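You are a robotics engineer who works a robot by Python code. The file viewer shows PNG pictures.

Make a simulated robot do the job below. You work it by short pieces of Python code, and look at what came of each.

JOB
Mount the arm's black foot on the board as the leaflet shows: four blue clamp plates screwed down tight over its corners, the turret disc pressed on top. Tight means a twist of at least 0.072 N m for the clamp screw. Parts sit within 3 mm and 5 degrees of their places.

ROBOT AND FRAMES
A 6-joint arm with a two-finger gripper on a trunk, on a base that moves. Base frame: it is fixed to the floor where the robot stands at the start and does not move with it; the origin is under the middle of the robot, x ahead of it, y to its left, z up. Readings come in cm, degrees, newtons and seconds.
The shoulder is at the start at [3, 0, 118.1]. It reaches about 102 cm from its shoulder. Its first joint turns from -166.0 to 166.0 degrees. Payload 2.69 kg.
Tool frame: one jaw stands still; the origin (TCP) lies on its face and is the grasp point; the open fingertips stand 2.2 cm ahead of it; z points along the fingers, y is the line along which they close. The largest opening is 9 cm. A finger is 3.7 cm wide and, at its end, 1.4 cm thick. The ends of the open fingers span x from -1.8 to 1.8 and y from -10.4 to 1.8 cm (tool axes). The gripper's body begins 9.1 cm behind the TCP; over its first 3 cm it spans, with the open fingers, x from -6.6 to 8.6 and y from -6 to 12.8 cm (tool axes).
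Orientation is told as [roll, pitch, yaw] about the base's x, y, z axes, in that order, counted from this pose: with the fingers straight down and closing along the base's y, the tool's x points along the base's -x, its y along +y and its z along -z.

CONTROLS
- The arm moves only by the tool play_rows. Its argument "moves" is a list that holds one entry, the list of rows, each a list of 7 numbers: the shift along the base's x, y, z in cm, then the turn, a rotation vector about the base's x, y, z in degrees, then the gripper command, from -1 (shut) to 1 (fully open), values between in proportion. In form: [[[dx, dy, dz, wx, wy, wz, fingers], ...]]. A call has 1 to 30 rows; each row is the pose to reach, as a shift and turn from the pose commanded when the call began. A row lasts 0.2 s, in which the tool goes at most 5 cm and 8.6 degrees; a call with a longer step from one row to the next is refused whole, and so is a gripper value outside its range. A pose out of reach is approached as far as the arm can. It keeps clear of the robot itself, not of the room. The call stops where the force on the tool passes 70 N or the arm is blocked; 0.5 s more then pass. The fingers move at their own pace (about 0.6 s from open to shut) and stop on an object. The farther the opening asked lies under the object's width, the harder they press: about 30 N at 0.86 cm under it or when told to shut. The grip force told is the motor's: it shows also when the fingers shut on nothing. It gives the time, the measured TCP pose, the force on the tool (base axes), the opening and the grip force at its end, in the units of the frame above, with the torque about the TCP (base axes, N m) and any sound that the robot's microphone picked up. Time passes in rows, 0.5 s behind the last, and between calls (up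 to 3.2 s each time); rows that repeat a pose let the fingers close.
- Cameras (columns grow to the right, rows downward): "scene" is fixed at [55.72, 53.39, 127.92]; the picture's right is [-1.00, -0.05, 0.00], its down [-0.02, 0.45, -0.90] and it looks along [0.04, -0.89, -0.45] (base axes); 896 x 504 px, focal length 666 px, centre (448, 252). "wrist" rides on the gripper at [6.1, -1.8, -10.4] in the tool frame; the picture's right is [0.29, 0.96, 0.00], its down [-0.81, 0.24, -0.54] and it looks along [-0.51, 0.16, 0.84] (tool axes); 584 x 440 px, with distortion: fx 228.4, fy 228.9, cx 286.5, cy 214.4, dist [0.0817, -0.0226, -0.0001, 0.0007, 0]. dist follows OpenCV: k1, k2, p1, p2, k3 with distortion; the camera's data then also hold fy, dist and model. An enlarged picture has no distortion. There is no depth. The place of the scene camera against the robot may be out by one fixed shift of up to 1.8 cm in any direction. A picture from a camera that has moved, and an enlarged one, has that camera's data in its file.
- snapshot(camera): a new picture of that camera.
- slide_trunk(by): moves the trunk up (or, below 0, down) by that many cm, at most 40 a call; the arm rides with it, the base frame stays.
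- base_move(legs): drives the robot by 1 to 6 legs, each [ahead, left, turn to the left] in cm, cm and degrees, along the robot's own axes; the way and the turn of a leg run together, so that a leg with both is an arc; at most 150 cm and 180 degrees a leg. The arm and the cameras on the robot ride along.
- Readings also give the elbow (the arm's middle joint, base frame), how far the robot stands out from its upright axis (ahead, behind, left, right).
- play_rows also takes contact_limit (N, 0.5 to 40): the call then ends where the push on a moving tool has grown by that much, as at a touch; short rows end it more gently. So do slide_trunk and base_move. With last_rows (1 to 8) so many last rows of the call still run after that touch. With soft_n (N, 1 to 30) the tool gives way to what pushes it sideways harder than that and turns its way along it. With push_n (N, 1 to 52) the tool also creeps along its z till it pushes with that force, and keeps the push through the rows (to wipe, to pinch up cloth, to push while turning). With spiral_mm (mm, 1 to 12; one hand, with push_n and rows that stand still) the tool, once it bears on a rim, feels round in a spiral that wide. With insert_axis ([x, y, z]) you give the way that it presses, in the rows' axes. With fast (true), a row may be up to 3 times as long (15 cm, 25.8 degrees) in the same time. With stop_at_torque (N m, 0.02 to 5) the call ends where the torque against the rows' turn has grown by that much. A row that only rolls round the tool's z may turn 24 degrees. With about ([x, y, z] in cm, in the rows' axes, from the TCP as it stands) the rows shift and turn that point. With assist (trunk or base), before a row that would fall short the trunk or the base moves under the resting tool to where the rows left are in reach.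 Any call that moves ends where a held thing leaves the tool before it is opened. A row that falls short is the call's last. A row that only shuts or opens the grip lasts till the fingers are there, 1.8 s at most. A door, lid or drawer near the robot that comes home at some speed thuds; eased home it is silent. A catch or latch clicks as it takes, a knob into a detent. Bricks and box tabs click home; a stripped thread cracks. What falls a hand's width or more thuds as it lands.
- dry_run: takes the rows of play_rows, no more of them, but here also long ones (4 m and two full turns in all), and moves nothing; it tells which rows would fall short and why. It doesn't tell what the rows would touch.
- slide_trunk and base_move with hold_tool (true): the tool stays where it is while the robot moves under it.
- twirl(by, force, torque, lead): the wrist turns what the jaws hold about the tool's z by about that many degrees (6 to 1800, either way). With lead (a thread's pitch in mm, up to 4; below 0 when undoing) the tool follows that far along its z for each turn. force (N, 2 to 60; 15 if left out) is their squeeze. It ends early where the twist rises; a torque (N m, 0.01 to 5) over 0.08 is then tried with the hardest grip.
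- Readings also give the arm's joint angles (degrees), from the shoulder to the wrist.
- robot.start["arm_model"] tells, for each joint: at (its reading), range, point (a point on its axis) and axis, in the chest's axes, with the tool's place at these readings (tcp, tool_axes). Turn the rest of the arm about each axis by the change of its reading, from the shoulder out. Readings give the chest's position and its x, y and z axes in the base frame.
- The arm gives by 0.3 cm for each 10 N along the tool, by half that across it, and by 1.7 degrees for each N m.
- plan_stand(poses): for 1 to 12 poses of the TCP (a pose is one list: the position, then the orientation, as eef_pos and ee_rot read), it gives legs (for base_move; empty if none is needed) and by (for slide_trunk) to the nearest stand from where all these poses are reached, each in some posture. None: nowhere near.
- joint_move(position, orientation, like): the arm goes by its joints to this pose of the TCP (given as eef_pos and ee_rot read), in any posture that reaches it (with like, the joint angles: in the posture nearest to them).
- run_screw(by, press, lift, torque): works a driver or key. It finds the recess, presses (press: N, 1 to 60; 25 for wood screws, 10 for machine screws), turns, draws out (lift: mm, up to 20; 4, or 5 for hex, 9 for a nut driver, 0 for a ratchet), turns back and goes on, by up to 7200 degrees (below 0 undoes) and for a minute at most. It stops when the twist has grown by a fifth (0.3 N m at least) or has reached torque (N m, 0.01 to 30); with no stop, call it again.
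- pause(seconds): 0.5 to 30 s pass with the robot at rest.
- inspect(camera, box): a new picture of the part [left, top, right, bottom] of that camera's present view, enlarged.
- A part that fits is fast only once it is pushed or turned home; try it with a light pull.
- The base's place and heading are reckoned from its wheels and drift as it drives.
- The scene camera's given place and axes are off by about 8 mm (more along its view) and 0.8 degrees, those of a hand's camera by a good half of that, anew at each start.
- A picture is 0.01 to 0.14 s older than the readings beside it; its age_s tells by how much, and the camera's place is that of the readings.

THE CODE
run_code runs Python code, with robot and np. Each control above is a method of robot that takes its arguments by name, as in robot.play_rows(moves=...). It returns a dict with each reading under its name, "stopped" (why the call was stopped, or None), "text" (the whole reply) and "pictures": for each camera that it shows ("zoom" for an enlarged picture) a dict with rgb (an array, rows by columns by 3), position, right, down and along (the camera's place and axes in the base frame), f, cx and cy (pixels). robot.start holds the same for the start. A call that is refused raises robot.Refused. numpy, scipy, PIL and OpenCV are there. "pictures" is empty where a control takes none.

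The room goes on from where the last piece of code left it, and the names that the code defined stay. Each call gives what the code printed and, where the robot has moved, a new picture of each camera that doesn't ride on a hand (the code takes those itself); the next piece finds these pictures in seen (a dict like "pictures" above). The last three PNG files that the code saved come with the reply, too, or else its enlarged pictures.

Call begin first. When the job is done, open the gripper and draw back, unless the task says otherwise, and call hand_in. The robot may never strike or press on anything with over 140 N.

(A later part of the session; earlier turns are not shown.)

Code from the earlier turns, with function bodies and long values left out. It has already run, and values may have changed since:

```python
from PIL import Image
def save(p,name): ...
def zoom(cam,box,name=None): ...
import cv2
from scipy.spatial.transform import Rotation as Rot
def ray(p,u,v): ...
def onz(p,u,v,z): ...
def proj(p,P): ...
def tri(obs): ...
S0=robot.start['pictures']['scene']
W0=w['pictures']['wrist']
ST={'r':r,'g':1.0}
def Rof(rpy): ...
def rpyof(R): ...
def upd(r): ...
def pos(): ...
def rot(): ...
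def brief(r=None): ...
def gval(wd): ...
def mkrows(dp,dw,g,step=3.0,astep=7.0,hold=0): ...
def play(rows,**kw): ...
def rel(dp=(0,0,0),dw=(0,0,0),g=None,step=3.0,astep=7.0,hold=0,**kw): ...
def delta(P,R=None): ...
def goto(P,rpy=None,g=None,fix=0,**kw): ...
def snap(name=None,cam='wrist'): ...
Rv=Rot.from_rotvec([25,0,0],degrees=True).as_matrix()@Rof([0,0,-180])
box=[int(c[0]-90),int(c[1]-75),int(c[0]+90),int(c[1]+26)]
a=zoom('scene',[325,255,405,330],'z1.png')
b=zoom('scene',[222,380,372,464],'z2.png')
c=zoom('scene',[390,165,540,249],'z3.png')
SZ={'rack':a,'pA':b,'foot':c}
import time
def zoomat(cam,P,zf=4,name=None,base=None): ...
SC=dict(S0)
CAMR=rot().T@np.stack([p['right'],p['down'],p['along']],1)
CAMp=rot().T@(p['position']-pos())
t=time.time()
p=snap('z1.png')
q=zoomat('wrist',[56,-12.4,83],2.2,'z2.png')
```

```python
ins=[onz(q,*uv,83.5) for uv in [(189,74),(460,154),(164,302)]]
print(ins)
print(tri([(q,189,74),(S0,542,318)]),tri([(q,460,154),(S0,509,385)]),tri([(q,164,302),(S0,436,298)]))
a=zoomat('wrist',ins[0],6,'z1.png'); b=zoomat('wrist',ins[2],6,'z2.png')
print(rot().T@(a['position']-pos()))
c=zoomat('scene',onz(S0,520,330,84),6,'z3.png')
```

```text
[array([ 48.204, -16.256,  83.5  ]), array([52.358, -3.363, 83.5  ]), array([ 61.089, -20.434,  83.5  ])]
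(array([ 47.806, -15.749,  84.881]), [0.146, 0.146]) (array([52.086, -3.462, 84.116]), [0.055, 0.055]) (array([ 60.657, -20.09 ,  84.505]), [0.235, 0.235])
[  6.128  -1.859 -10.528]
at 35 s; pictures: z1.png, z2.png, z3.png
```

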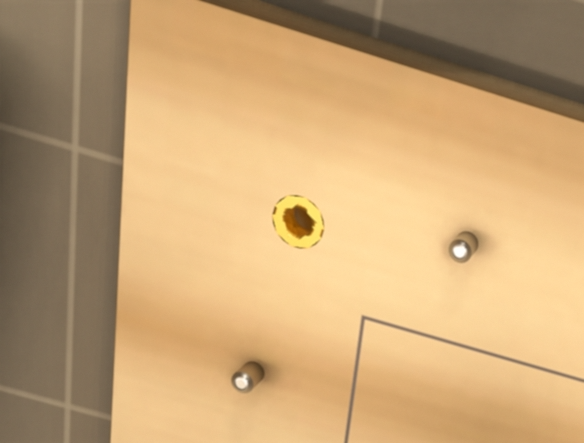

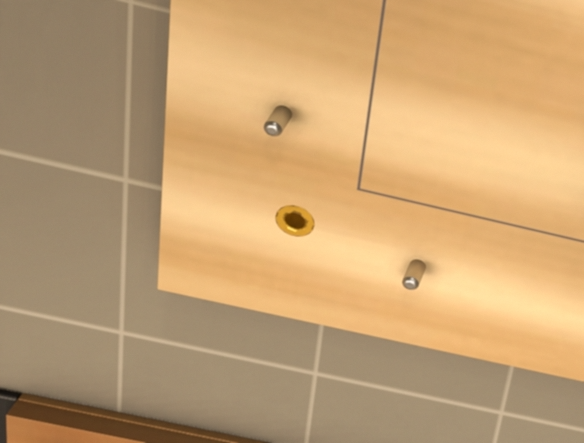

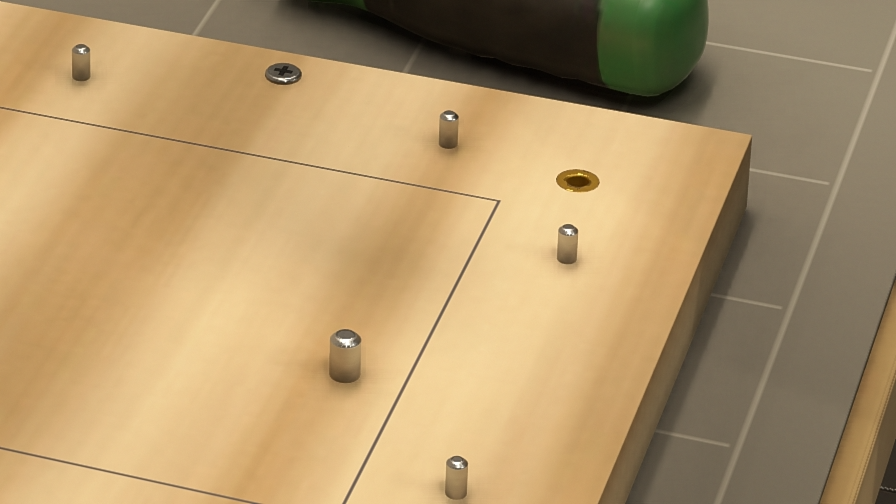

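```python
def zoom(cam,box,name=None):
    r=robot.inspect(camera=cam,box=box)
    p=r['pictures']['zoom']
    if 'eef_pos' in r: p['rp']=np.array(r['eef_pos']);p['rR']=Rof(r['ee_rot'])
    if name: save(p,name)
    return p
def rect(p,C,z=None,half=1.5,s=60,yaw=0):
    """top view about C: picture up = +X', left = +Y'"""
    n=int(2*half*s); g=(np.arange(n)-(n-1)/2)/s
    ex=np.array([np.cos(np.radians(yaw)),np.sin(np.radians(yaw)),0]);ey=np.array([-ex[1],ex[0],0])
    C=np.array([C[0],C[1],C[2] if z is None else z],float)
    P=C[None,None]-g[:,None,None]*ex-g[None,:,None]*ey
    uv=proj(p,P.reshape(-1,3)).reshape(n,n,2).astype(np.float32)
    im=cv2.remap(np.ascontiguousarray(p['rgb']),uv[...,0],uv[...,1],cv2.INTER_CUBIC,borderValue=(0,0,0))
    back=lambda u,v: C-(v-(n-1)/2)/s*ex-(u-(n-1)/2)/s*ey
    return im,back
def det_insert(p,C,half=2.0):
    im,back=rect(p,C,half=half,s=60)
    f=im.astype(float); q=f[...,2]/(f[...,0]+10)
    med=np.median(q); 
    m=((q<med*0.72)&(f.sum(2)>5)).astype(np.uint8)
    m=cv2.morphologyEx(m,cv2.MORPH_CLOSE,np.ones((5,5),np.uint8))
    cs,_=cv2.findContours(m,cv2.RETR_EXTERNAL,cv2.CHAIN_APPROX_NONE)
    best=None
    for c in cs:
        A=cv2.contourArea(c)/3600
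        if 0.3<A<0.85 and len(c)>10:
            (u,v),(a,b),_=cv2.fitEllipse(cv2.convexHull(c) if False else c)
            if min(a,b)/max(a,b)>0.8 and A>0.85*np.pi*a*b/4/3600: best=(u,v,a/60,b/60)
    if best is None: return None,im
    im=im.copy(); cv2.circle(im,(int(round(best[0])),int(round(best[1]))),int(best[2]*30)+3,(255,0,0),1)
    return proj(p,back(best[0],best[1]))[0],im
INS=np.array([[47.9,-16.0,84.2],[52.2,-3.4,84.2],[60.7,-20.1,84.2],[65.0,-7.5,84.2]])
CAL=[]
def calview(P,rpy):
    r=goto(P,rpy,hold=2); ims=[];obs=[]
    for i,C in enumerate(INS):
        p=zoomat('wrist',C,6); uv,im=det_insert(p,C); ims.append(cv2.resize(im,(120,120)))
        if uv is not None: obs.append((i,p,uv))
    CAL.append(dict(obs=obs,tp=pos(),tR=rot()))
    print(pos(),ST['r']['ee_rot'],[o[0] for o in obs], rot().T@(p['position']-pos()), 'rp' in p)
    return np.vstack(ims)
out=[]
for P,rpy in [([52,-6,98],[0,0,-18]),([59,-9,95],[0,0,-18]),([58,-8,104],[0,0,-18]),([62,-12,98],[0,0,-60]),([60,-14,98],[0,0,-108]),([56,-19,98],[0,0,-150])]:
    out.append(calview(P,rpy))
Image.fromarray(np.hstack(out)).save('z1.png')
```

```text
[51.84 -5.9  97.92] [0.2, -0.2, -18.1] [0, 1, 2, 3] [  6.024  -1.829 -10.398] False
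[59.18 -8.9  95.09] [0.0, 0.1, -18.1] [2] [  6.278  -1.867 -10.339] False
[ 58.18  -8.07 103.78] [0.0, -0.1, -17.6] [0, 2, 3] [  6.068  -2.046 -10.471] False
[ 61.89 -11.89  98.13] [-0.3, 0.0, -60.3] [0, 2, 3] [  6.013  -1.898 -10.48 ] False
[ 59.95 -14.04  97.94] [0.3, 0.0, -108.0] [0, 3] [  6.174  -1.815 -10.45 ] False
[ 56.18 -19.06  97.95] [0.0, 0.2, -149.7] [0, 2] [  6.03   -1.733 -10.529] False
at 45 s; pictures: scene, z1.png
```

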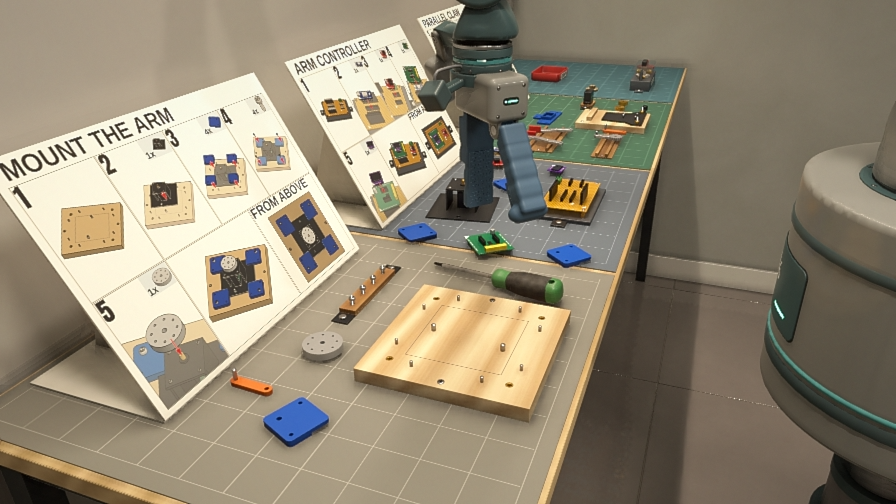

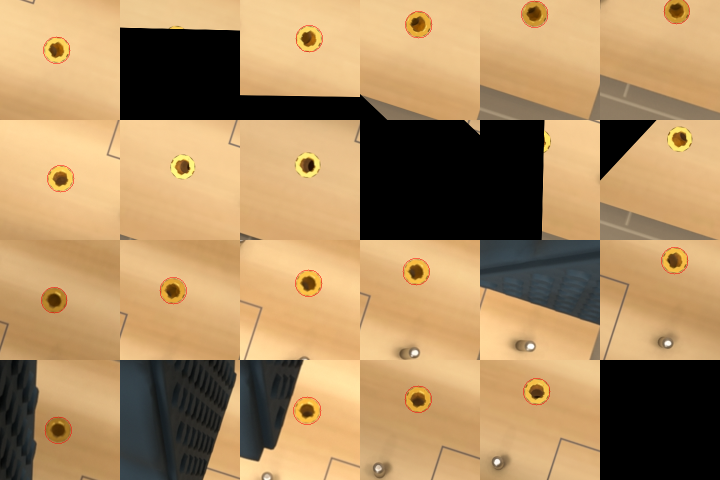

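```python
def Rt(yaw,tx=0,ty=0):
    """yaw, then lean about the tool's own x and y"""
    return Rof([0,0,yaw])@Rot.from_rotvec([tx,ty,0],degrees=True).as_matrix()
out=[]
for P,rpy in [([53,-12,100],Rt(-120)),([56,-5,97],Rt(-70)),([54,-7,96],Rt(-18,0,15)),([52,-6,97],Rt(-18,15,0)),([54,-6,97],Rt(-18,-15,10)),([49,-14,98],Rt(30)),([50,-16,99],Rt(72)),([53,-17,98],Rt(110,0,8))]:
    out.append(calview(P,rpy))
Image.fromarray(np.hstack(out)).save('z1.png')
from scipy.optimize import least_squares
def camcorr(p,x):
    """apply mount correction x (rotvec deg, shift cm, both in tool axes)"""
    q=dict(p); R=p['tR']; D=R@Rot.from_rotvec(x[:3],degrees=True).as_matrix()@R.T
    q['position']=np.asarray(p['position'])+R@x[3:6]
    for k in ('right','down','along'): q[k]=D@np.asarray(p[k])
    return q
def res(x):
    o=[]
    for v in CAL:
        for i,p,uv in v['obs']:
            q=camcorr(p,x); O,d=ray(q,*uv); e=x[6+3*i:9+3*i]-O; e=e-d*(e@d); o+=[e@q['right'],e@q['down']]
    return np.array(o)
s=least_squares(res,np.r_[np.zeros(6),INS.ravel()]); print(s.x[:6]); print(s.x[6:].reshape(4,3)); print(np.std(s.fun)); print(s.fun.reshape(-1,2).T)
```

```text
[ 52.99 -12.07 100.17] [-0.3, -0.5, -120.1] [0, 2, 3] [  5.97   -1.822 -10.353] False
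[55.97 -4.94 97.04] [-0.1, 0.3, -69.8] [0, 1, 2, 3] [  6.12   -1.995 -10.375] False
[53.86 -6.83 95.94] [0.4, 14.9, -18.3] [0, 2, 3] [  5.933  -1.931 -10.511] False
[52.13 -6.1  96.89] [-14.9, 0.0, -17.8] [0, 1, 2] [  6.073  -1.974 -10.495] False
[53.96 -5.96 96.89] [14.9, 10.1, -16.8] [0, 1, 2, 3] [  6.185  -1.853 -10.537] False
[ 48.98 -13.97  98.13] [0.1, -0.1, 30.0] [0, 2, 3] [  6.042  -1.899 -10.304] False
[ 50.03 -16.11  99.01] [-0.2, 0.1, 72.0] [1, 2, 3] [  6.284  -1.82  -10.373] False
[ 53.06 -17.02  98.16] [0.3, 7.8, 110.2] [1, 3] [  6.081  -1.711 -10.41 ] False
[-0.547 -0.069 -0.127 -0.132 -0.355  0.46 ]
[[ 48.565 -16.691  82.031]
 [ 52.82   -3.36   82.1  ]
 [ 61.92  -21.029  81.961]
 [ 66.215  -7.636  82.003]]
0.05940861340922142
[[ 0.029  0.027  0.     0.032 -0.068  0.147  0.115  0.149  0.024 -0.006 -0.066  0.013 -0.012 -0.028 -0.031  0.004 -0.042 -0.037  0.035 -0.011  0.039
   0.017  0.044  0.027  0.032  0.018  0.018  0.026 -0.056 -0.044 -0.048 -0.039 -0.042 -0.122 -0.089  0.021 -0.027 -0.037 -0.033 -0.055]
 [-0.007 -0.019 -0.007 -0.014  0.105 -0.049 -0.055 -0.051 -0.01  -0.053 -0.042  0.147  0.119 -0.005  0.01   0.006  0.     0.024  0.048  0.034  0.016
  -0.004 -0.055 -0.091 -0.119 -0.03  -0.085 -0.035  0.082  0.046  0.09   0.068 -0.034 -0.031  0.042  0.099  0.01   0.083 -0.078 -0.109]]
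at 60 s; pictures: scene, z1.png
```

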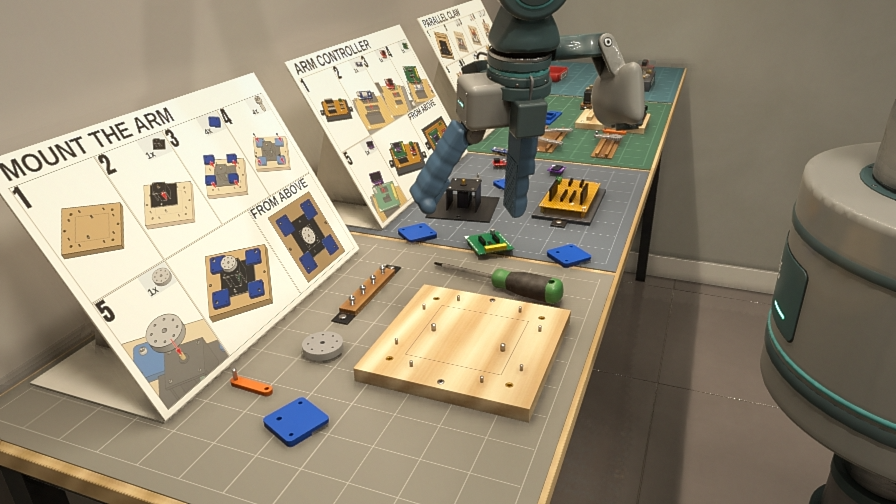

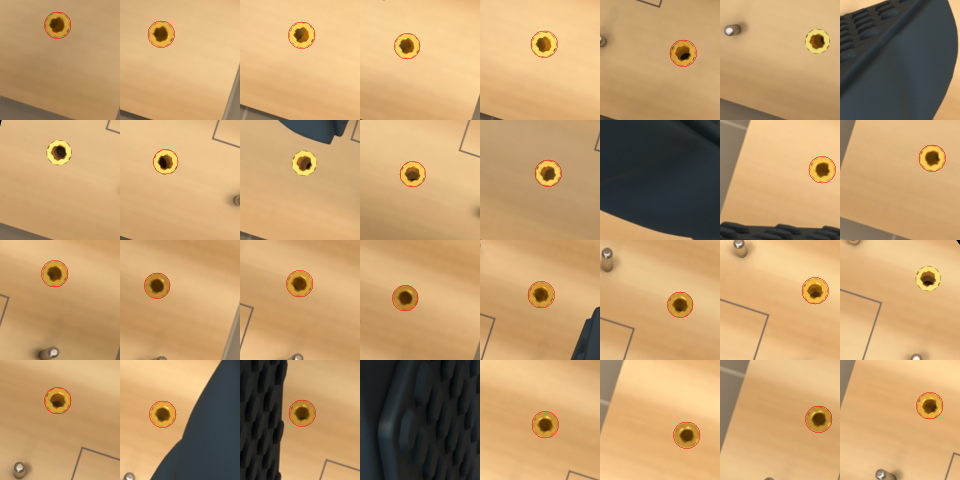

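```python
XW=s.x[:6].copy(); INS=s.x[6:].reshape(4,3).copy()
# mean mount as given
cp=np.array([v['tR'].T@(v['obs'][0][1]['position']-v['tp']) for v in CAL]); print(cp.mean(0),cp.std(0))
p=snap(); print(rot().T@np.stack([p['right'],p['down'],p['along']],1))
for v in CAL[:3]:
    for i,p,uv in v['obs']: print(i,p['position'],p['age_s'],v['tp'])
r=robot.inspect(camera='wrist',box=[0,0,584,440]); print(r.keys()); print(r['text'])
r=upd(robot.pause(seconds=0.5)); brief(); p=snap(); print(rot().T@(p['position']-pos()))
r=upd(robot.pause(seconds=0.5)); brief(); p=snap(); print(rot().T@(p['position']-pos()))
r=upd(robot.pause(seconds=2)); brief(); p=snap(); print(rot().T@(p['position']-pos()))
```

```text
[  6.091  -1.871 -10.43 ] [0.102 0.091 0.073]
[[ 0.289 -0.808 -0.514]
 [ 0.957  0.244  0.155]
 [ 0.    -0.537  0.844]]
0 [ 45.5   -5.79 108.29] 0.034 [51.84 -5.9  97.92]
1 [ 45.5   -5.79 108.29] 0.034 [51.84 -5.9  97.92]
2 [ 45.5   -5.79 108.29] 0.034 [51.84 -5.9  97.92]
3 [ 45.5   -5.79 108.29] 0.034 [51.84 -5.9  97.92]
2 [ 52.65  -8.73 105.44] 0.046 [59.18 -8.9  95.09]
0 [ 51.76  -8.18 114.24] 0.024 [ 58.18  -8.07 103.78]
2 [ 51.76  -8.18 114.24] 0.024 [ 58.18  -8.07 103.78]
3 [ 51.76  -8.18 114.24] 0.024 [ 58.18  -8.07 103.78]
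dict_keys(['stopped', 'text', '1.06 times; it has an f, cx and cy of its own', 'pictures'])
1.06 times; it has an f, cx and cy of its own
t 60.2 p [53.05, -17.03, 98.16] r [0.2, 7.8, 110.1] F [1.3, -0.2, -0.2] T [0.0, 0.0, 0.03] w 9.01 gf 0.0 | stop: None ['mean force: [0.44, 0.0, 0.26]']
[  6.084  -1.724 -10.407]
t 60.7 p [53.05, -17.03, 98.16] r [0.2, 7.8, 110.0] F [0.3, -0.6, 0.4] T [0.0, 0.03, -0.01] w 9.01 gf 0.1 | stop: None ['mean force: [0.07, 0.24, -0.03]']
[  6.078  -1.723 -10.407]
t 62.7 p [53.05, -17.03, 98.16] r [0.2, 7.8, 110.0] F [-0.3, -0.7, -0.2] T [0.0, -0.02, -0.01] w 9.01 gf 0.1 | stop: None ['mean force: [0.06, -0.25, -0.13]']
[  6.076  -1.723 -10.398]
at 63 s; pictures: scene, 134_zoom.png
```

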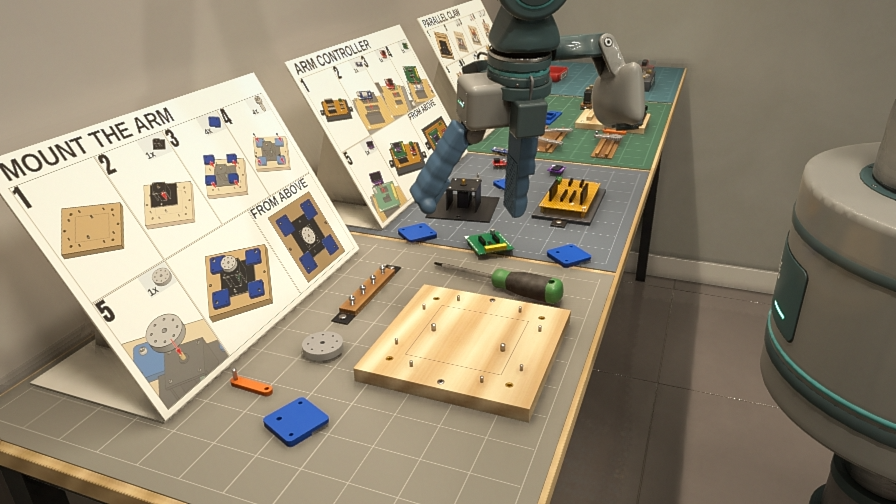

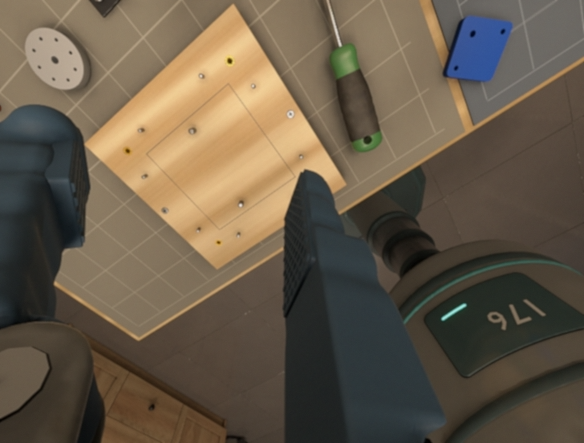

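```python
SQ=np.array([[-1,-1],[-1,1],[1,-1],[1,1]],float)
def Rz(a): return Rot.from_euler('z',a,degrees=True).as_matrix()
def insof(b): return np.array([b[0],b[1],b[2]])+np.c_[SQ*b[4],np.zeros(4)]@Rz(b[3]).T
CAMP0=np.array([6.1,-1.85,-10.42])
def viewcam(p,x,e=np.zeros(6)):
    q=dict(p); R=p['tR']; E=Rot.from_rotvec(e[:3],degrees=True).as_matrix()
    D=E@R@Rot.from_rotvec(x[:3],degrees=True).as_matrix()@R.T
    tp=0.5*(p['tp']+np.asarray(p['position'])-R@CAMP0)+e[3:]
    q['position']=tp+E@R@(CAMP0+x[3:6]); q['TP']=tp; q['TR']=E@R
    for k in ('right','down','along'): q[k]=D@np.asarray(p[k])
    return q
def res2(x):
    o=[];I=insof(x[6:11])
    for j,v in enumerate(CAL):
        e=x[11+6*j:17+6*j]
        for i,p,uv in v['obs']:
            q=viewcam(p,x,e); O,d=ray(q,*uv); f=I[i]-O; f=f-d*(f@d); o+=[f@q['right']/0.012,f@q['down']/0.012]
        o+=list(e[:3]/0.2)+list(e[3:]/0.05)
    return np.array(o)
s=least_squares(res2,np.r_[XW,57.38,-12.18,82.0,-17.8,7.0,np.zeros(6*len(CAL))])
print(s.x[:6],s.x[6:11],np.std(s.fun)); cov=np.linalg.inv(s.jac.T@s.jac); print(np.sqrt(np.diag(cov))[:11]); E=s.x[11:].reshape(-1,6); print(E.std(0))
XW=s.x[:6].copy(); BD=s.x[6:11].copy(); INS=insof(BD)
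r=goto([45,-25,108],Rt(60)); r=goto([40,-30,108],Rt(-18)); brief()
so=[]
for i,uv0 in enumerate([(542,318),(509,385),(436,298),(389,358)]):
    C=onz(S0,*uv0,84); p=zoomat('scene',C,6); uv,im=det_insert(p,C,half=1.2); print(i,uv); so.append((i,p,uv))
```

```text
[-0.258 -0.174 -0.09  -0.11  -0.21   0.427] [ 57.385 -12.119  82.172 -17.847   6.991] 0.35775349551165103
[0.083 0.082 0.244 0.055 0.053 0.146 0.028 0.025 0.152 0.237 0.03 ]
[0.082 0.073 0.035 0.019 0.019 0.038]
t 67.7 p [40.08, -30.01, 108.13] r [-0.1, -0.2, -18.2] F [0.2, 0.1, -0.2] T [-0.01, -0.01, 0.01] w 9.01 gf 0.1 | stop: None ["joints allow a turn about the tool's z of: [180.0, -160.0]"]
0 [445.93 251.99]
1 [449.501 251.768]
2 [449.891 255.437]
3 [451.158 254.223]
at 68 s; pictures: scene, 145_zoom.png, 146_zoom.png, 147_zoom.png
```

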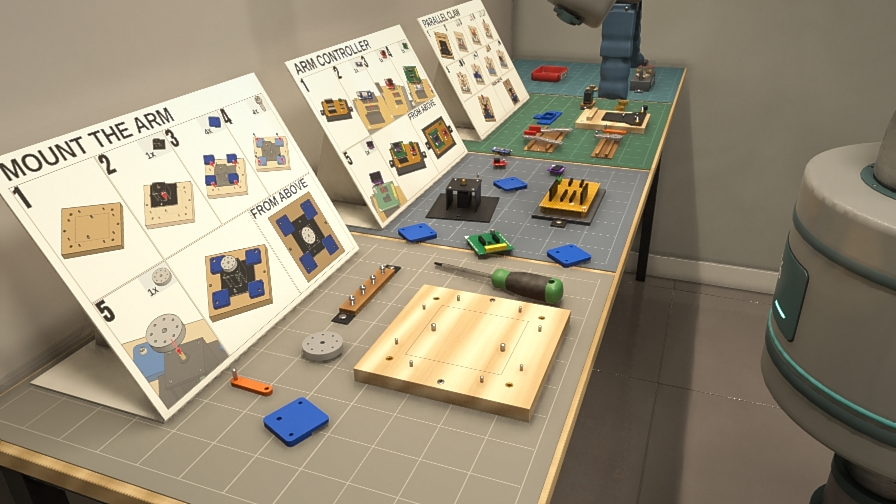

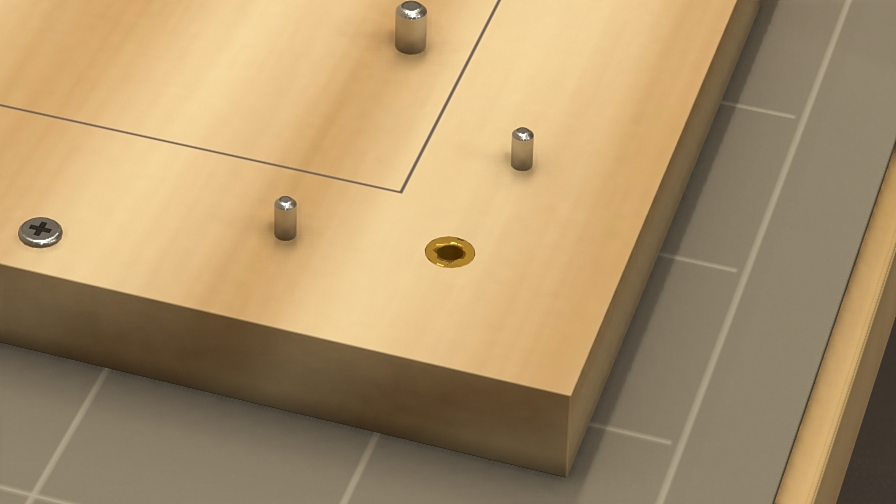

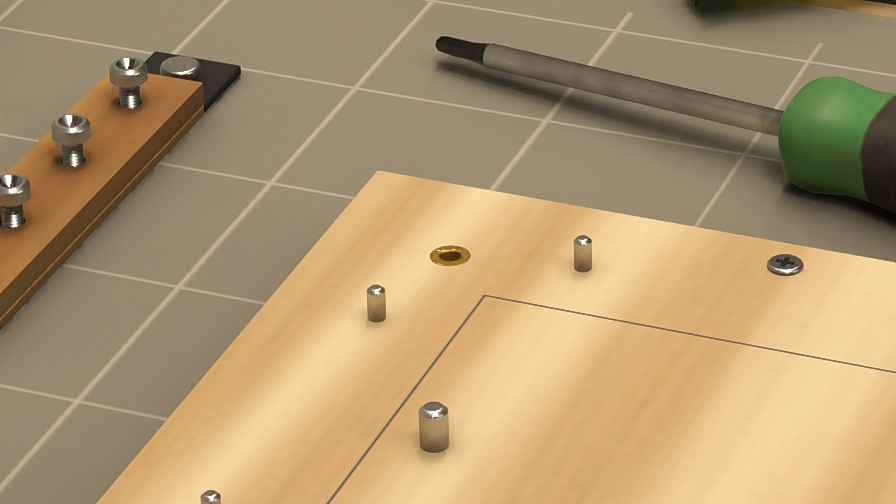

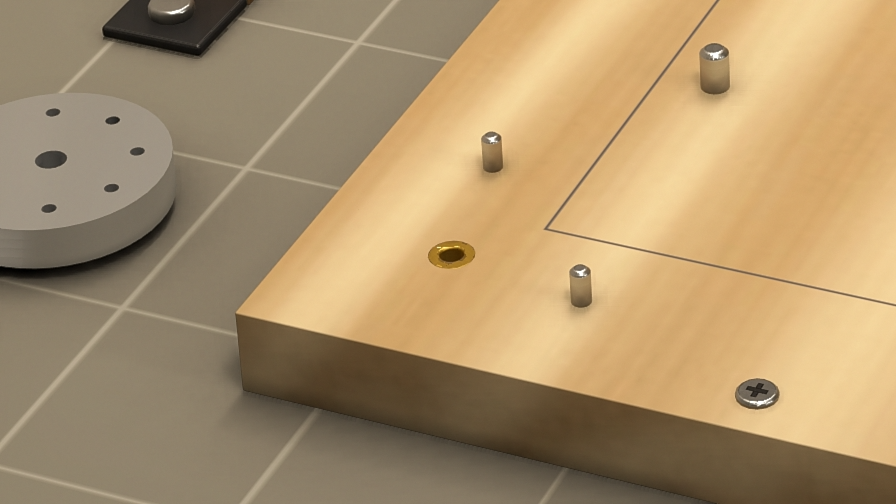

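```python
def scam(p,x=None):
    x=XS if x is None else x
    q=dict(p); D=Rot.from_rotvec(x[:3],degrees=True).as_matrix()
    q['position']=np.asarray(p['position'])+x[3:6]
    for k in ('right','down','along'): q[k]=D@np.asarray(p[k])
    return q
def res3(x):
    o=[]
    for i,p,uv in so: o+=list((proj(scam(p,x),INS[i])[0]-uv)/0.5)
    return np.r_[o,x[:3]/1.0,x[3:]/2]
s=least_squares(res3,np.zeros(6)); print(s.x,s.fun); XS=s.x.copy(); SC=scam(S0)
def B(x,y,z=0): return BD[:3]+Rz(BD[3])@np.array([x,y,z],float)
def toB(P): return Rz(BD[3]).T@(np.asarray(P)-BD[:3])
YB=BD[3]
r=goto(B(0,2,12),Rt(YB),g=gval(4.5)); r=goto(B(0,2,3.0),Rt(YB),fix=1); brief()
r=rel([0,0,-1.4],step=0.1,contact_limit=2); brief(); print(toB(pos()))
p=scam(zoomat('scene',B(0,0,1),6,'z1.png'))
print(proj(p,[pos()+rot()@np.array(q) for q in [(1.7,0,2.2),(-1.7,0,2.2)]]))
r=rel([0,0,1.0],step=0.5); brief()
```

```text
[ 0.19  -0.957  0.57  -0.435  0.061 -1.649] [ 0.074  0.143 -0.044 -0.076 -0.139 -0.136  0.101  0.071  0.19  -0.957  0.57  -0.218  0.031 -0.824]
t 72.3 p [57.91, -10.2, 85.4] r [-0.1, 0.0, -17.7] F [0.1, -0.2, 0.1] T [-0.06, -0.01, -0.02] w 4.54 gf 0.1 | stop: None ["joints allow a turn about the tool's z of: [150.0, -190.0]"]
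t 75.6 p [58.03, -10.15, 84.13] r [-0.1, 0.0, -17.7] F [0.4, 0.2, 1.6] T [0.01, 0.04, -0.02] w 4.54 gf 0.0 | stop: stopped in row 14: the force on the tool changed by as much as was asked; the commanded pose now lies on the row's line, as far along as the tool got ["joints allow a turn about the tool's z of: [150.0, -190.0]", "stopped in row 14: the force on the tool changed by as much as was asked; the commanded pose now lies on the row's line, as far along as the tool got"]
[0.011 2.072 1.958]
[[495.071 379.934]
 [329.366 345.705]]
t 76.6 p [58.07, -10.16, 85.14] r [-0.1, 0.0, -18.3] F [0.1, -0.2, 0.6] T [0.03, 0.01, 0.0] w 4.54 gf 0.1 | stop: None ["joints allow a turn about the tool's z of: [150.0, -190.0]"]
at 77 s; pictures: scene, z1.png
```

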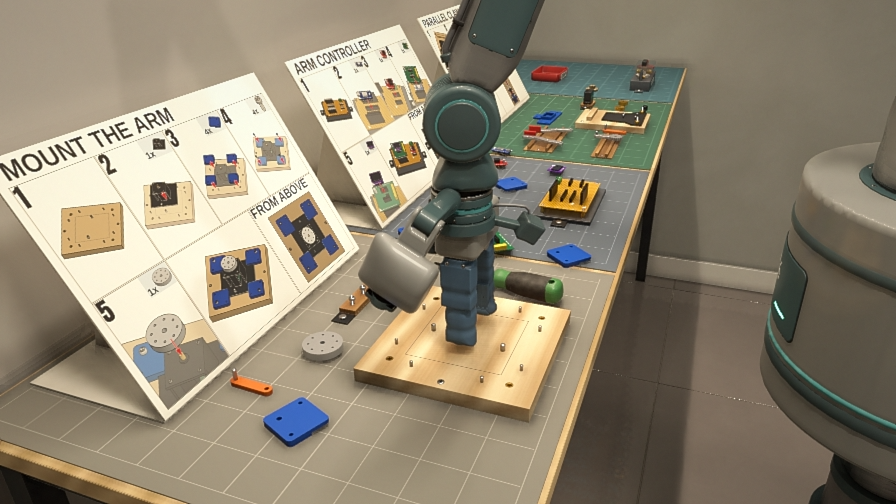

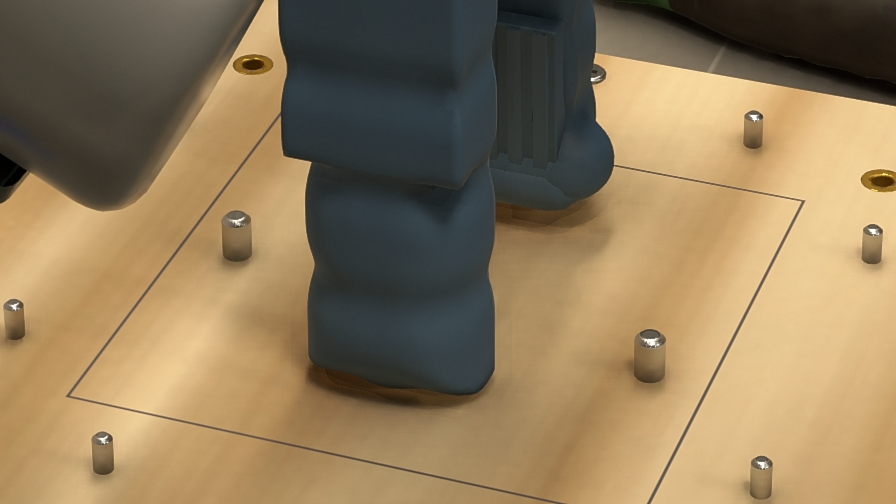

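```python
def touch(d,maxd,lim=2,step=0.1,**kw):
    d=np.asarray(d,float); d=d/np.linalg.norm(d)
    return rel(d*maxd,step=step,contact_limit=lim,**kw)
PR=[]
for wd,th in [(0.9,0),(0.9,15),(0.9,25),(0.9,35),(0.9,45),(4.3,0),(4.3,10),(4.3,25)]:
    z0=3.2 if wd<2 and th<30 else 4.2 if wd<2 else (3.0 if th==0 else 3.8 if th==10 else 5.2)
    rel([0,0,max(0,BD[2]+z0+0.8-pos()[2])])
    goto(B(0,2,z0+0.8),Rt(YB,-th),g=gval(wd),hold=2); goto(B(0,2,z0),Rt(YB,-th))
    r=touch([0,0,-1],2.6,2); F=np.array(r['wrist_force']);T=np.array(r['ft_torque'])
    print(wd,th,r['grip_width'],toB(pos()),r['ee_rot'],F,T,bool(r['stopped']))
    PR.append((wd,th,pos(),rot(),scam(zoomat('scene',B(0,0,1),6))))
    rel([0,0,1],step=0.5)
```

```text
0.9 0 0.89 [-0.146  1.906  1.958] [-0.2, 0.0, -17.7] [-0.5  1.4  0.5] [ 0.03 -0.02 -0.01] True
0.9 15 0.89 [0.145 2.178 1.988] [15.2, 0.2, -18.2] [0.  0.4 1.1] [ 0.03 -0.03 -0.01] True
0.9 25 0.83 [0.025 1.93  1.888] [25.2, -0.1, -18.0] [ 0.3 -0.1  1.6] [0.01 0.04 0.  ] True
0.9 35 0.85 [-0.167  2.005  2.108] [35.2, 0.3, -17.6] [-0.2  0.2  0.2] [ 0.01  0.02 -0.02] True
0.9 45 0.82 [0.033 2.069 2.398] [45.4, -0.3, -18.1] [ 0.3 -0.4  2.5] [-0.02  0.06  0.  ] True
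4.3 0 4.28 [0.001 2.038 2.028] [0.2, -0.2, -18.0] [-0.7  1.3  0.9] [0.06 0.04 0.02] True
4.3 10 4.28 [0.005 2.091 2.458] [9.7, 0.1, -17.9] [ 1.  -0.4  1.9] [-0.09 -0.01  0.03] True
4.3 25 4.23 [-0.079  1.959  3.528] [24.7, -0.1, -17.9] [ 0.9 -0.1  1.8] [0.   0.03 0.03] True
at 133 s; pictures: scene, 190_zoom.png, 196_zoom.png, 202_zoom.png
```

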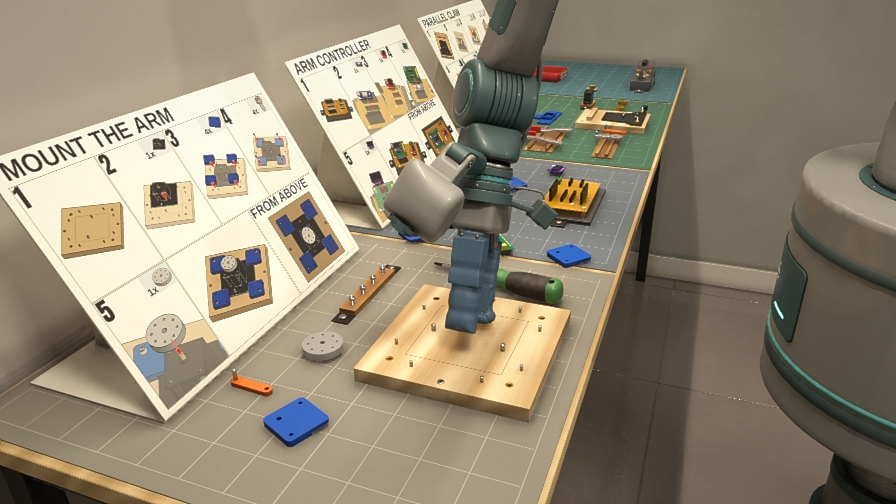

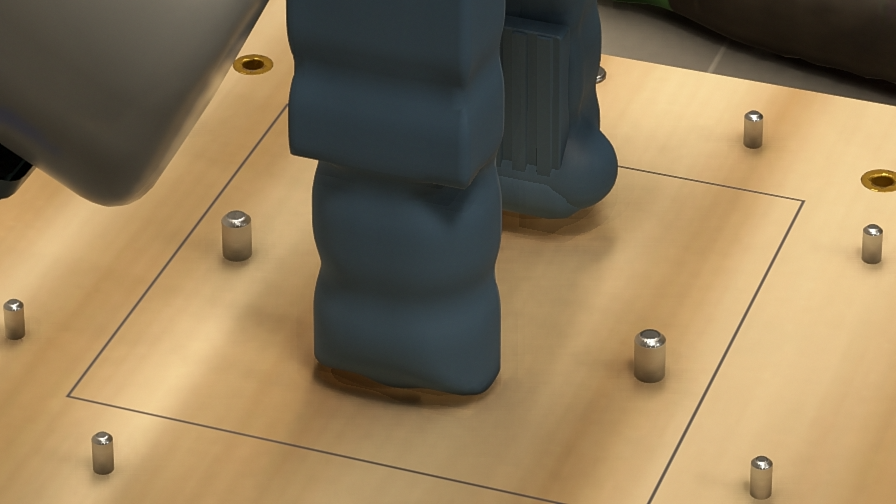

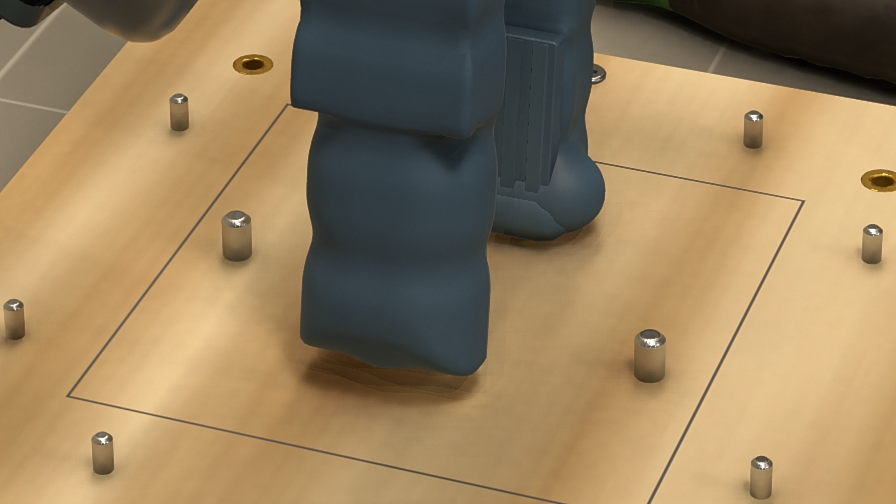

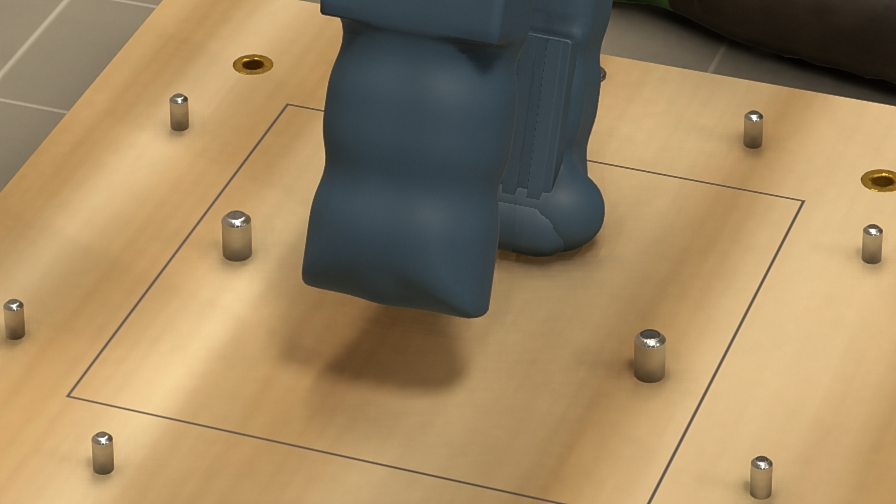

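```python
r=goto(B(-4,0,14),Rt(YB),g=1.0); r=goto([42,-32,106],Rt(YB)); brief()
def BB(p,u,v,z=0): return toB(onz(p,u,v,BD[2]+z))
pA=scam(so[1][1]); pB=scam(so[2][1]); pC=scam(so[3][1])
# base centres of pins (front edge minus the half minor axis), and tops
for nm,p,base,top in [('big-',pA,(411,44.5),(411,5)),('s1',pA,(522,163.5),(523,130.5)),('s2',pA,(285,233),(285.5,200)),('s3',pB,(377,316.5),(376,288)),('s4',pB,(583,266.5),(583,238)),('big+',pB,(434,443),(433.5,407)),('s5',pC,(492.5,166),(491.5,134.5)),('s6',pC,(581,300.5),(580,268)),('big+',pC,(715,85.5),(714,48))]:
    b=BB(p,*base); O,d=ray(p,*top); P=B(*b[:2]); t=((P-O)[:2]@d[:2])/(d[:2]@d[:2]); print(nm,b[:2],'h',round((O+t*d)[2]-BD[2],2))
print(BB(pA,401,191),BB(pB,485,296),BB(pC,545,229),BB(pA,570,395),BB(pB,378,171),BB(pC,236,313))
O,d=ray(pA,567,476);P=B(*BB(pA,570,395)[:2]); t=((P-O)[:2]@d[:2])/(d[:2]@d[:2]); print('thick',(O+t*d)[2]-BD[2])
```

```text
t 137.6 p [41.79, -32.05, 105.93] r [0.1, 0.1, -17.7] F [0.2, 0.1, -0.5] T [0.0, -0.01, 0.01] w 8.94 gf 0.1 | stop: None ["joints allow a turn about the tool's z of: [180.0, -160.0]"]
big- [-4.51   1.178] h 0.9
s1 [-7.504  4.076] h 0.73
s2 [-4.097  7.479] h 0.72
s3 [ 7.488 -4.12 ] h 0.7
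s4 [ 4.095 -7.518] h 0.71
big+ [ 4.508 -0.036] h 0.85
s5 [7.497 4.083] h 0.73
s6 [4.095 7.486] h 0.73
big+ [ 4.49  -0.008] h 0.89
[-5.675  5.609  0.   ] [ 5.639 -5.666  0.   ] [5.661 5.65  0.   ] [-9.984  9.993  0.   ] [ 9.925 -9.911  0.   ] [ 9.932 10.004  0.   ]
thick -1.7429613520332055
at 138 s; pictures: scene
```

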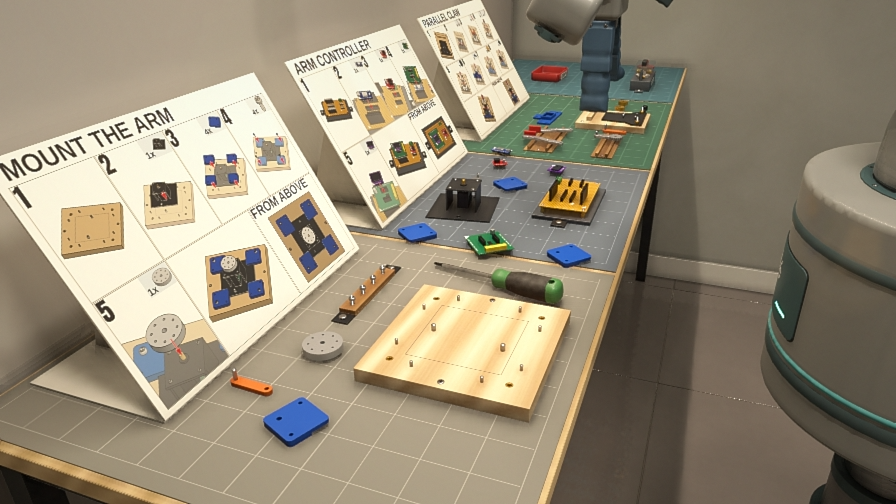

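```python
ZT=BD[2]-1.78
for n,(u,v,z) in dict(foot=(463,207,0),shaft=(463,181,5),pA=(296,419,.7),pB=(417,231,.7),pC=(569,254,.7),pD=(511,183,.7),disc=(322,343,1.2),s1=(352,297,1.7),s4=(384,265,1.7),tip=(434,263,1),butt=(563,293,1.6),leafL=(166,420,0),leafR=(358,251,0),leaf2L=(383,228,0),leaf2R=(468,152,0),edge1=(540,503,0),edge2=(686,68,0),orange=(252,385,.4),green=(489,243,1)).items():
    P=onz(SC,u,v,ZT+z); print(n,P,toB(P))
def wz(P,zf=6,name=None):
    p=zoomat('wrist',P,zf,name); return viewcam(p,XW)
def sz(P,zf=6,name=None): return scam(zoomat('scene',P,zf,name))
FT=onz(SC,463,207,ZT)
r=goto(FT+Rz(YB)@np.array([-3,5,15]),Rt(YB),hold=2); brief()
F1=wz(FT+[0,0,1],3.2,'z1.png'); snap('z2.png')
```

```text
foot [ 59.773 -55.901  80.392] [ 15.692 -40.942  -1.78 ]
shaft [ 59.73  -55.653  85.392] [ 15.575 -40.72    3.22 ]
pA [74.539  1.599 81.092] [12.125 18.316 -1.08 ]
pB [ 66.774 -44.068  81.092] [ 18.729 -27.534  -1.08 ]
pC [ 43.154 -36.383  81.092] [ -6.11  -27.458  -1.08 ]
pD [ 51.025 -66.173  81.092] [ 10.512 -53.401  -1.08 ]
disc [ 74.76  -11.211  81.592] [16.261  6.19  -0.58 ]
s1 [ 73.004 -21.133  82.092] [17.63  -3.793 -0.08 ]
s4 [ 70.094 -30.234  82.092] [ 17.65  -13.348  -0.08 ]
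tip [ 63.099 -32.377  81.392] [ 11.648 -17.532  -0.78 ]
butt [ 45.354 -23.159  81.992] [ -8.068 -14.196  -0.18 ]
leafL [88.315  1.472 80.392] [25.276 22.417 -1.78 ]
leafR [ 75.388 -38.     80.392] [ 25.069 -19.117  -1.78 ]
leaf2L [ 72.746 -46.642  80.392] [ 25.202 -28.154  -1.78 ]
leaf2R [ 59.866 -87.051  80.392] [ 25.327 -70.566  -1.78 ]
edge1 [50.48  10.803 80.392] [-13.598  19.703  -1.78 ]
edge2 [  -9.993 -176.762   80.392] [ -13.676 -177.37    -1.78 ]
orange [80.995 -4.066 80.792] [20.006 14.902 -1.38 ]
green [ 55.115 -39.26   81.392] [  6.158 -26.53   -0.78 ]
t 140.3 p [58.35, -50.39, 95.32] r [0.1, 0.1, -17.7] F [0.1, 0.9, -0.4] T [0.0, 0.01, 0.01] w 8.94 gf 0.1 | stop: None ['mean force: [0.63, -0.19, -0.13]', "joints allow a turn about the tool's z of: [190.0, -150.0]"]
at 140 s; pictures: scene, z1.png, z2.png
```

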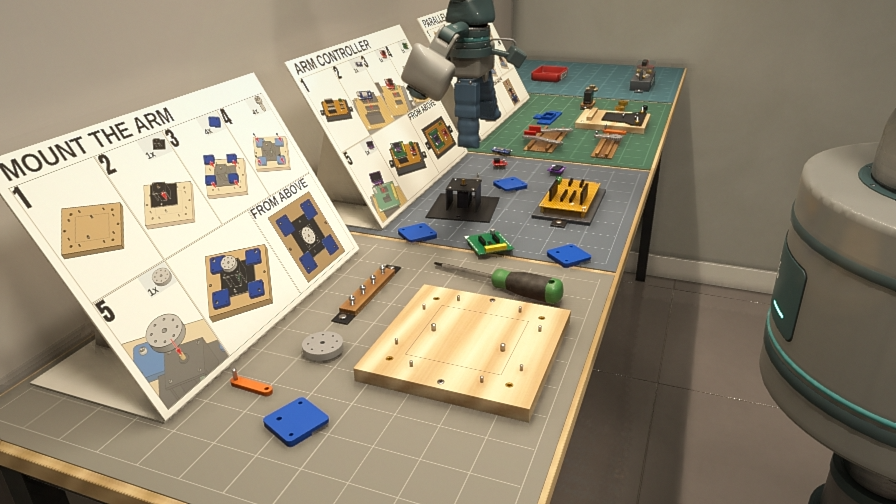

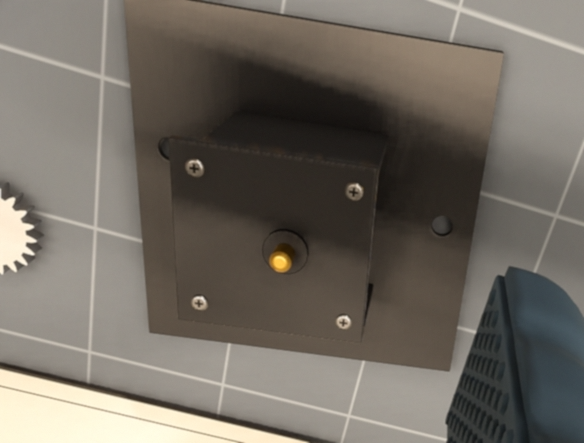

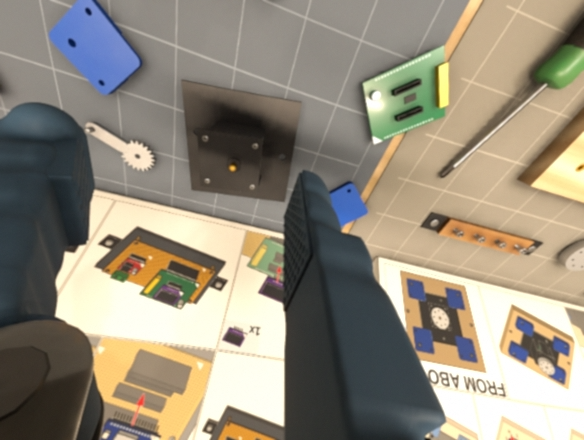

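```python
Fs=scam(SZ['foot'])
pairs={'c++':((450,370),(212,313)),'c-+':((503,53),(594,342)),'c+-':((150,332),(302,170)),'h+':((441.5,225),(408.5,309)),'shaft':((280,261.5),(439,89)),'sc++':((343.5,322),(359,134)),'sc-+':((354,191),(494.5,143.5)),'sc--':((194.5,167.5),(522.5,91.5)),'sc+-':((199,302.5),(390.5,83.5)),'t++':((362,342),(333,147)),'t-+':((379,166),(514,157)),'t--':((169,139),(549,89)),'t+-':((178,320),(374,78))}
FP={}
for k,(a,b) in pairs.items():
    X,e=tri([(F1,*a),(Fs,*b)]); FP[k]=X; print(k,toB(X),e)
for z in (-1.5,): print(BB(F1,450,370,z),BB(F1,503,53,z),BB(F1,150,332,z),BB(F1,441.5,225,z),BB(F1,170,148,z))
```

```text
c++ [ 20.081 -34.278  -1.647] [0.03, 0.03]
c-+ [  9.086 -35.887  -1.626] [0.031, 0.031]
c+- [ 21.704 -45.342  -1.603] [0.041, 0.041]
h+ [ 14.735 -36.177  -1.552] [0.059, 0.059]
shaft [ 15.386 -40.607   3.493] [0.058, 0.058]
sc++ [ 17.112 -38.54    2.641] [0.044, 0.044]
sc-+ [ 13.15  -39.103   2.637] [0.057, 0.057]
sc-- [ 13.767 -43.366   2.641] [0.053, 0.053]
sc+- [ 17.744 -42.815   2.608] [0.049, 0.049]
t++ [ 17.684 -37.851   2.439] [0.011, 0.011]
t-+ [ 12.358 -38.601   2.504] [0.083, 0.083]
t-- [ 13.222 -44.129   2.524] [0.027, 0.027]
t+- [ 18.524 -43.386   2.508] [0.013, 0.013]
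[ 19.968 -34.308  -1.5  ] [  9.044 -35.907  -1.5  ] [ 21.594 -45.313  -1.5  ] [ 14.657 -36.195  -1.5  ] [ 14.74 -45.22  -1.5 ]
at 140 s; pictures: none, as the robot has not moved
```

```python
FC=np.array([15.37,-40.61]); FA=8.35
def Fp(x,y,z): return B(*(np.r_[FC,0]+Rz(FA)@np.array([x,y,z])))
yg=YB+FA+90
r=goto(Fp(-2.95,0,11),Rt(yg),g=gval(7.2)); r=goto(Fp(-2.95,0,6.2),Rt(yg),fix=1,hold=1); brief()
F2=wz(Fp(0,0,1),2.6); 
def mark(p,pts,name=None,col=(255,0,0),poly=False,im=None):
    im=p['rgb'].copy() if im is None else im
    uv=proj(p,pts)
    for u,v in uv: cv2.drawMarker(im,(int(round(u)),int(round(v))),col,cv2.MARKER_CROSS,9,1)
    if poly: cv2.polylines(im,[np.round(uv*16).astype(np.int32)],True,col,1,cv2.LINE_AA,4)
    if name: Image.fromarray(im).save(name)
    return im
pts=[Fp(a*2.7,b*2.8,2.5) for a in(-1,1) for b in (-1,1)]+[Fp(0,4.5,-1.58),Fp(-1.2,-4.5,-1.58),Fp(0,0,3.5)]+[Fp(a*5.55,b*5.55,-1.58) for a in(-1,1) for b in (-1,1)]
im=mark(F2,pts); 
tp=[F2['TP']+F2['TR']@np.array(q) for q in [(1.7,0,2.0),(-1.7,0,2.0),(1.7,0,-2),(-1.7,0,-2)]]
mark(F2,tp,'z1.png',(0,255,0),im=im)
p=sz(Fp(0,0,3),6); im=mark(p,pts); mark(p,tp,'z2.png',(0,255,0),im=im)
```

```text
t 145.7 p [56.64, -55.04, 88.18] r [0.0, 0.0, 80.5] F [-0.5, 0.5, 0.6] T [-0.01, 0.0, 0.0] w 7.15 gf 0.0 | stop: None ["joints allow a turn about the tool's z of: [290.0, -50.0]"]
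at 146 s; pictures: scene, z1.png, z2.png
```

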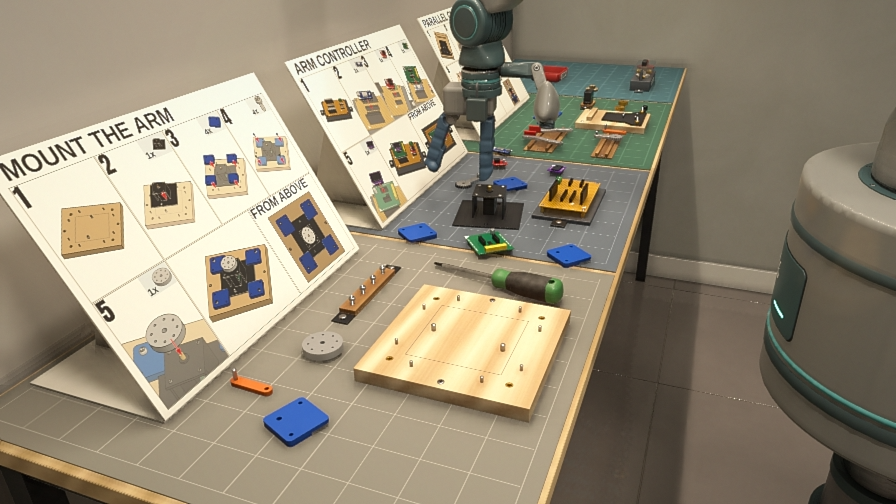

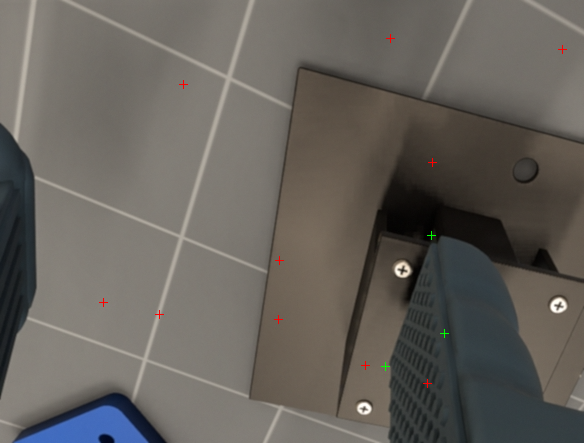

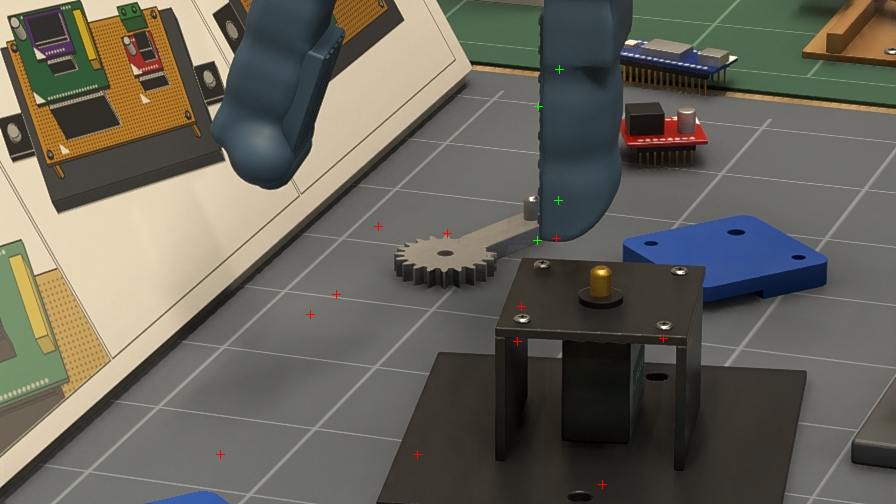

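```python
print(r['text'])
r=rel([0,0,4]); brief()
Fs=sz(B(11.3,-38.5,0.5),6,'z1.png')
r=goto(B(7,-39.5,11.5),Rt(yg),hold=2); brief()
F1=wz(B(11.3,-38.5,0.5),2.6,'z2.png')
Fs2=sz(B(11.3,-38.5,0.5),6,'z3.png')
```

```text
time_s: 145.7
eef_pos: [56.64, -55.04, 88.18]
ee_rot: [0.0, 0.0, 80.5]
wrist_force: [-0.5, 0.5, 0.6]
ft_torque: [-0.01, 0.0, 0.0]
grip_width: 7.15
grip_force: 0.0
joint angles: [22.7, 56.7, 0.0, 80.4, 0.0, 42.6, -121.1]
elbow: [34.9, -36.32, 137.26]
joints allow a turn about the tool's z of: [290.0, -50.0]
trunk travel left (down, up): [-25.0, 29.0]
robot x, y, heading: [4.86, -12.22, -17.8]
stands out: [72.0, 27.0, 27.0, 33.4]
chest position: [4.82, -12.34, 118.03]
chest axes: [[0.9519, -0.3063, -0.0037], [0.3063, 0.9519, 0.0014], [0.0031, -0.0025, 1.0]]
t 146.8 p [56.69, -55.08, 92.24] r [0.0, 0.0, 80.5] F [0.1, 0.3, -0.4] T [-0.01, -0.01, 0.01] w 7.15 gf 0.1 | stop: None ["joints allow a turn about the tool's z of: [290.0, -50.0]"]
t 147.9 p [51.94, -51.81, 93.86] r [0.0, 0.0, 80.5] F [0.3, 0.3, 0.7] T [-0.03, -0.02, 0.02] w 7.15 gf 0.0 | stop: None ['mean force: [-0.42, 0.3, 0.18]', "joints allow a turn about the tool's z of: [290.0, -50.0]"]
at 148 s; pictures: scene, z1.png, z2.png, z3.png
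```

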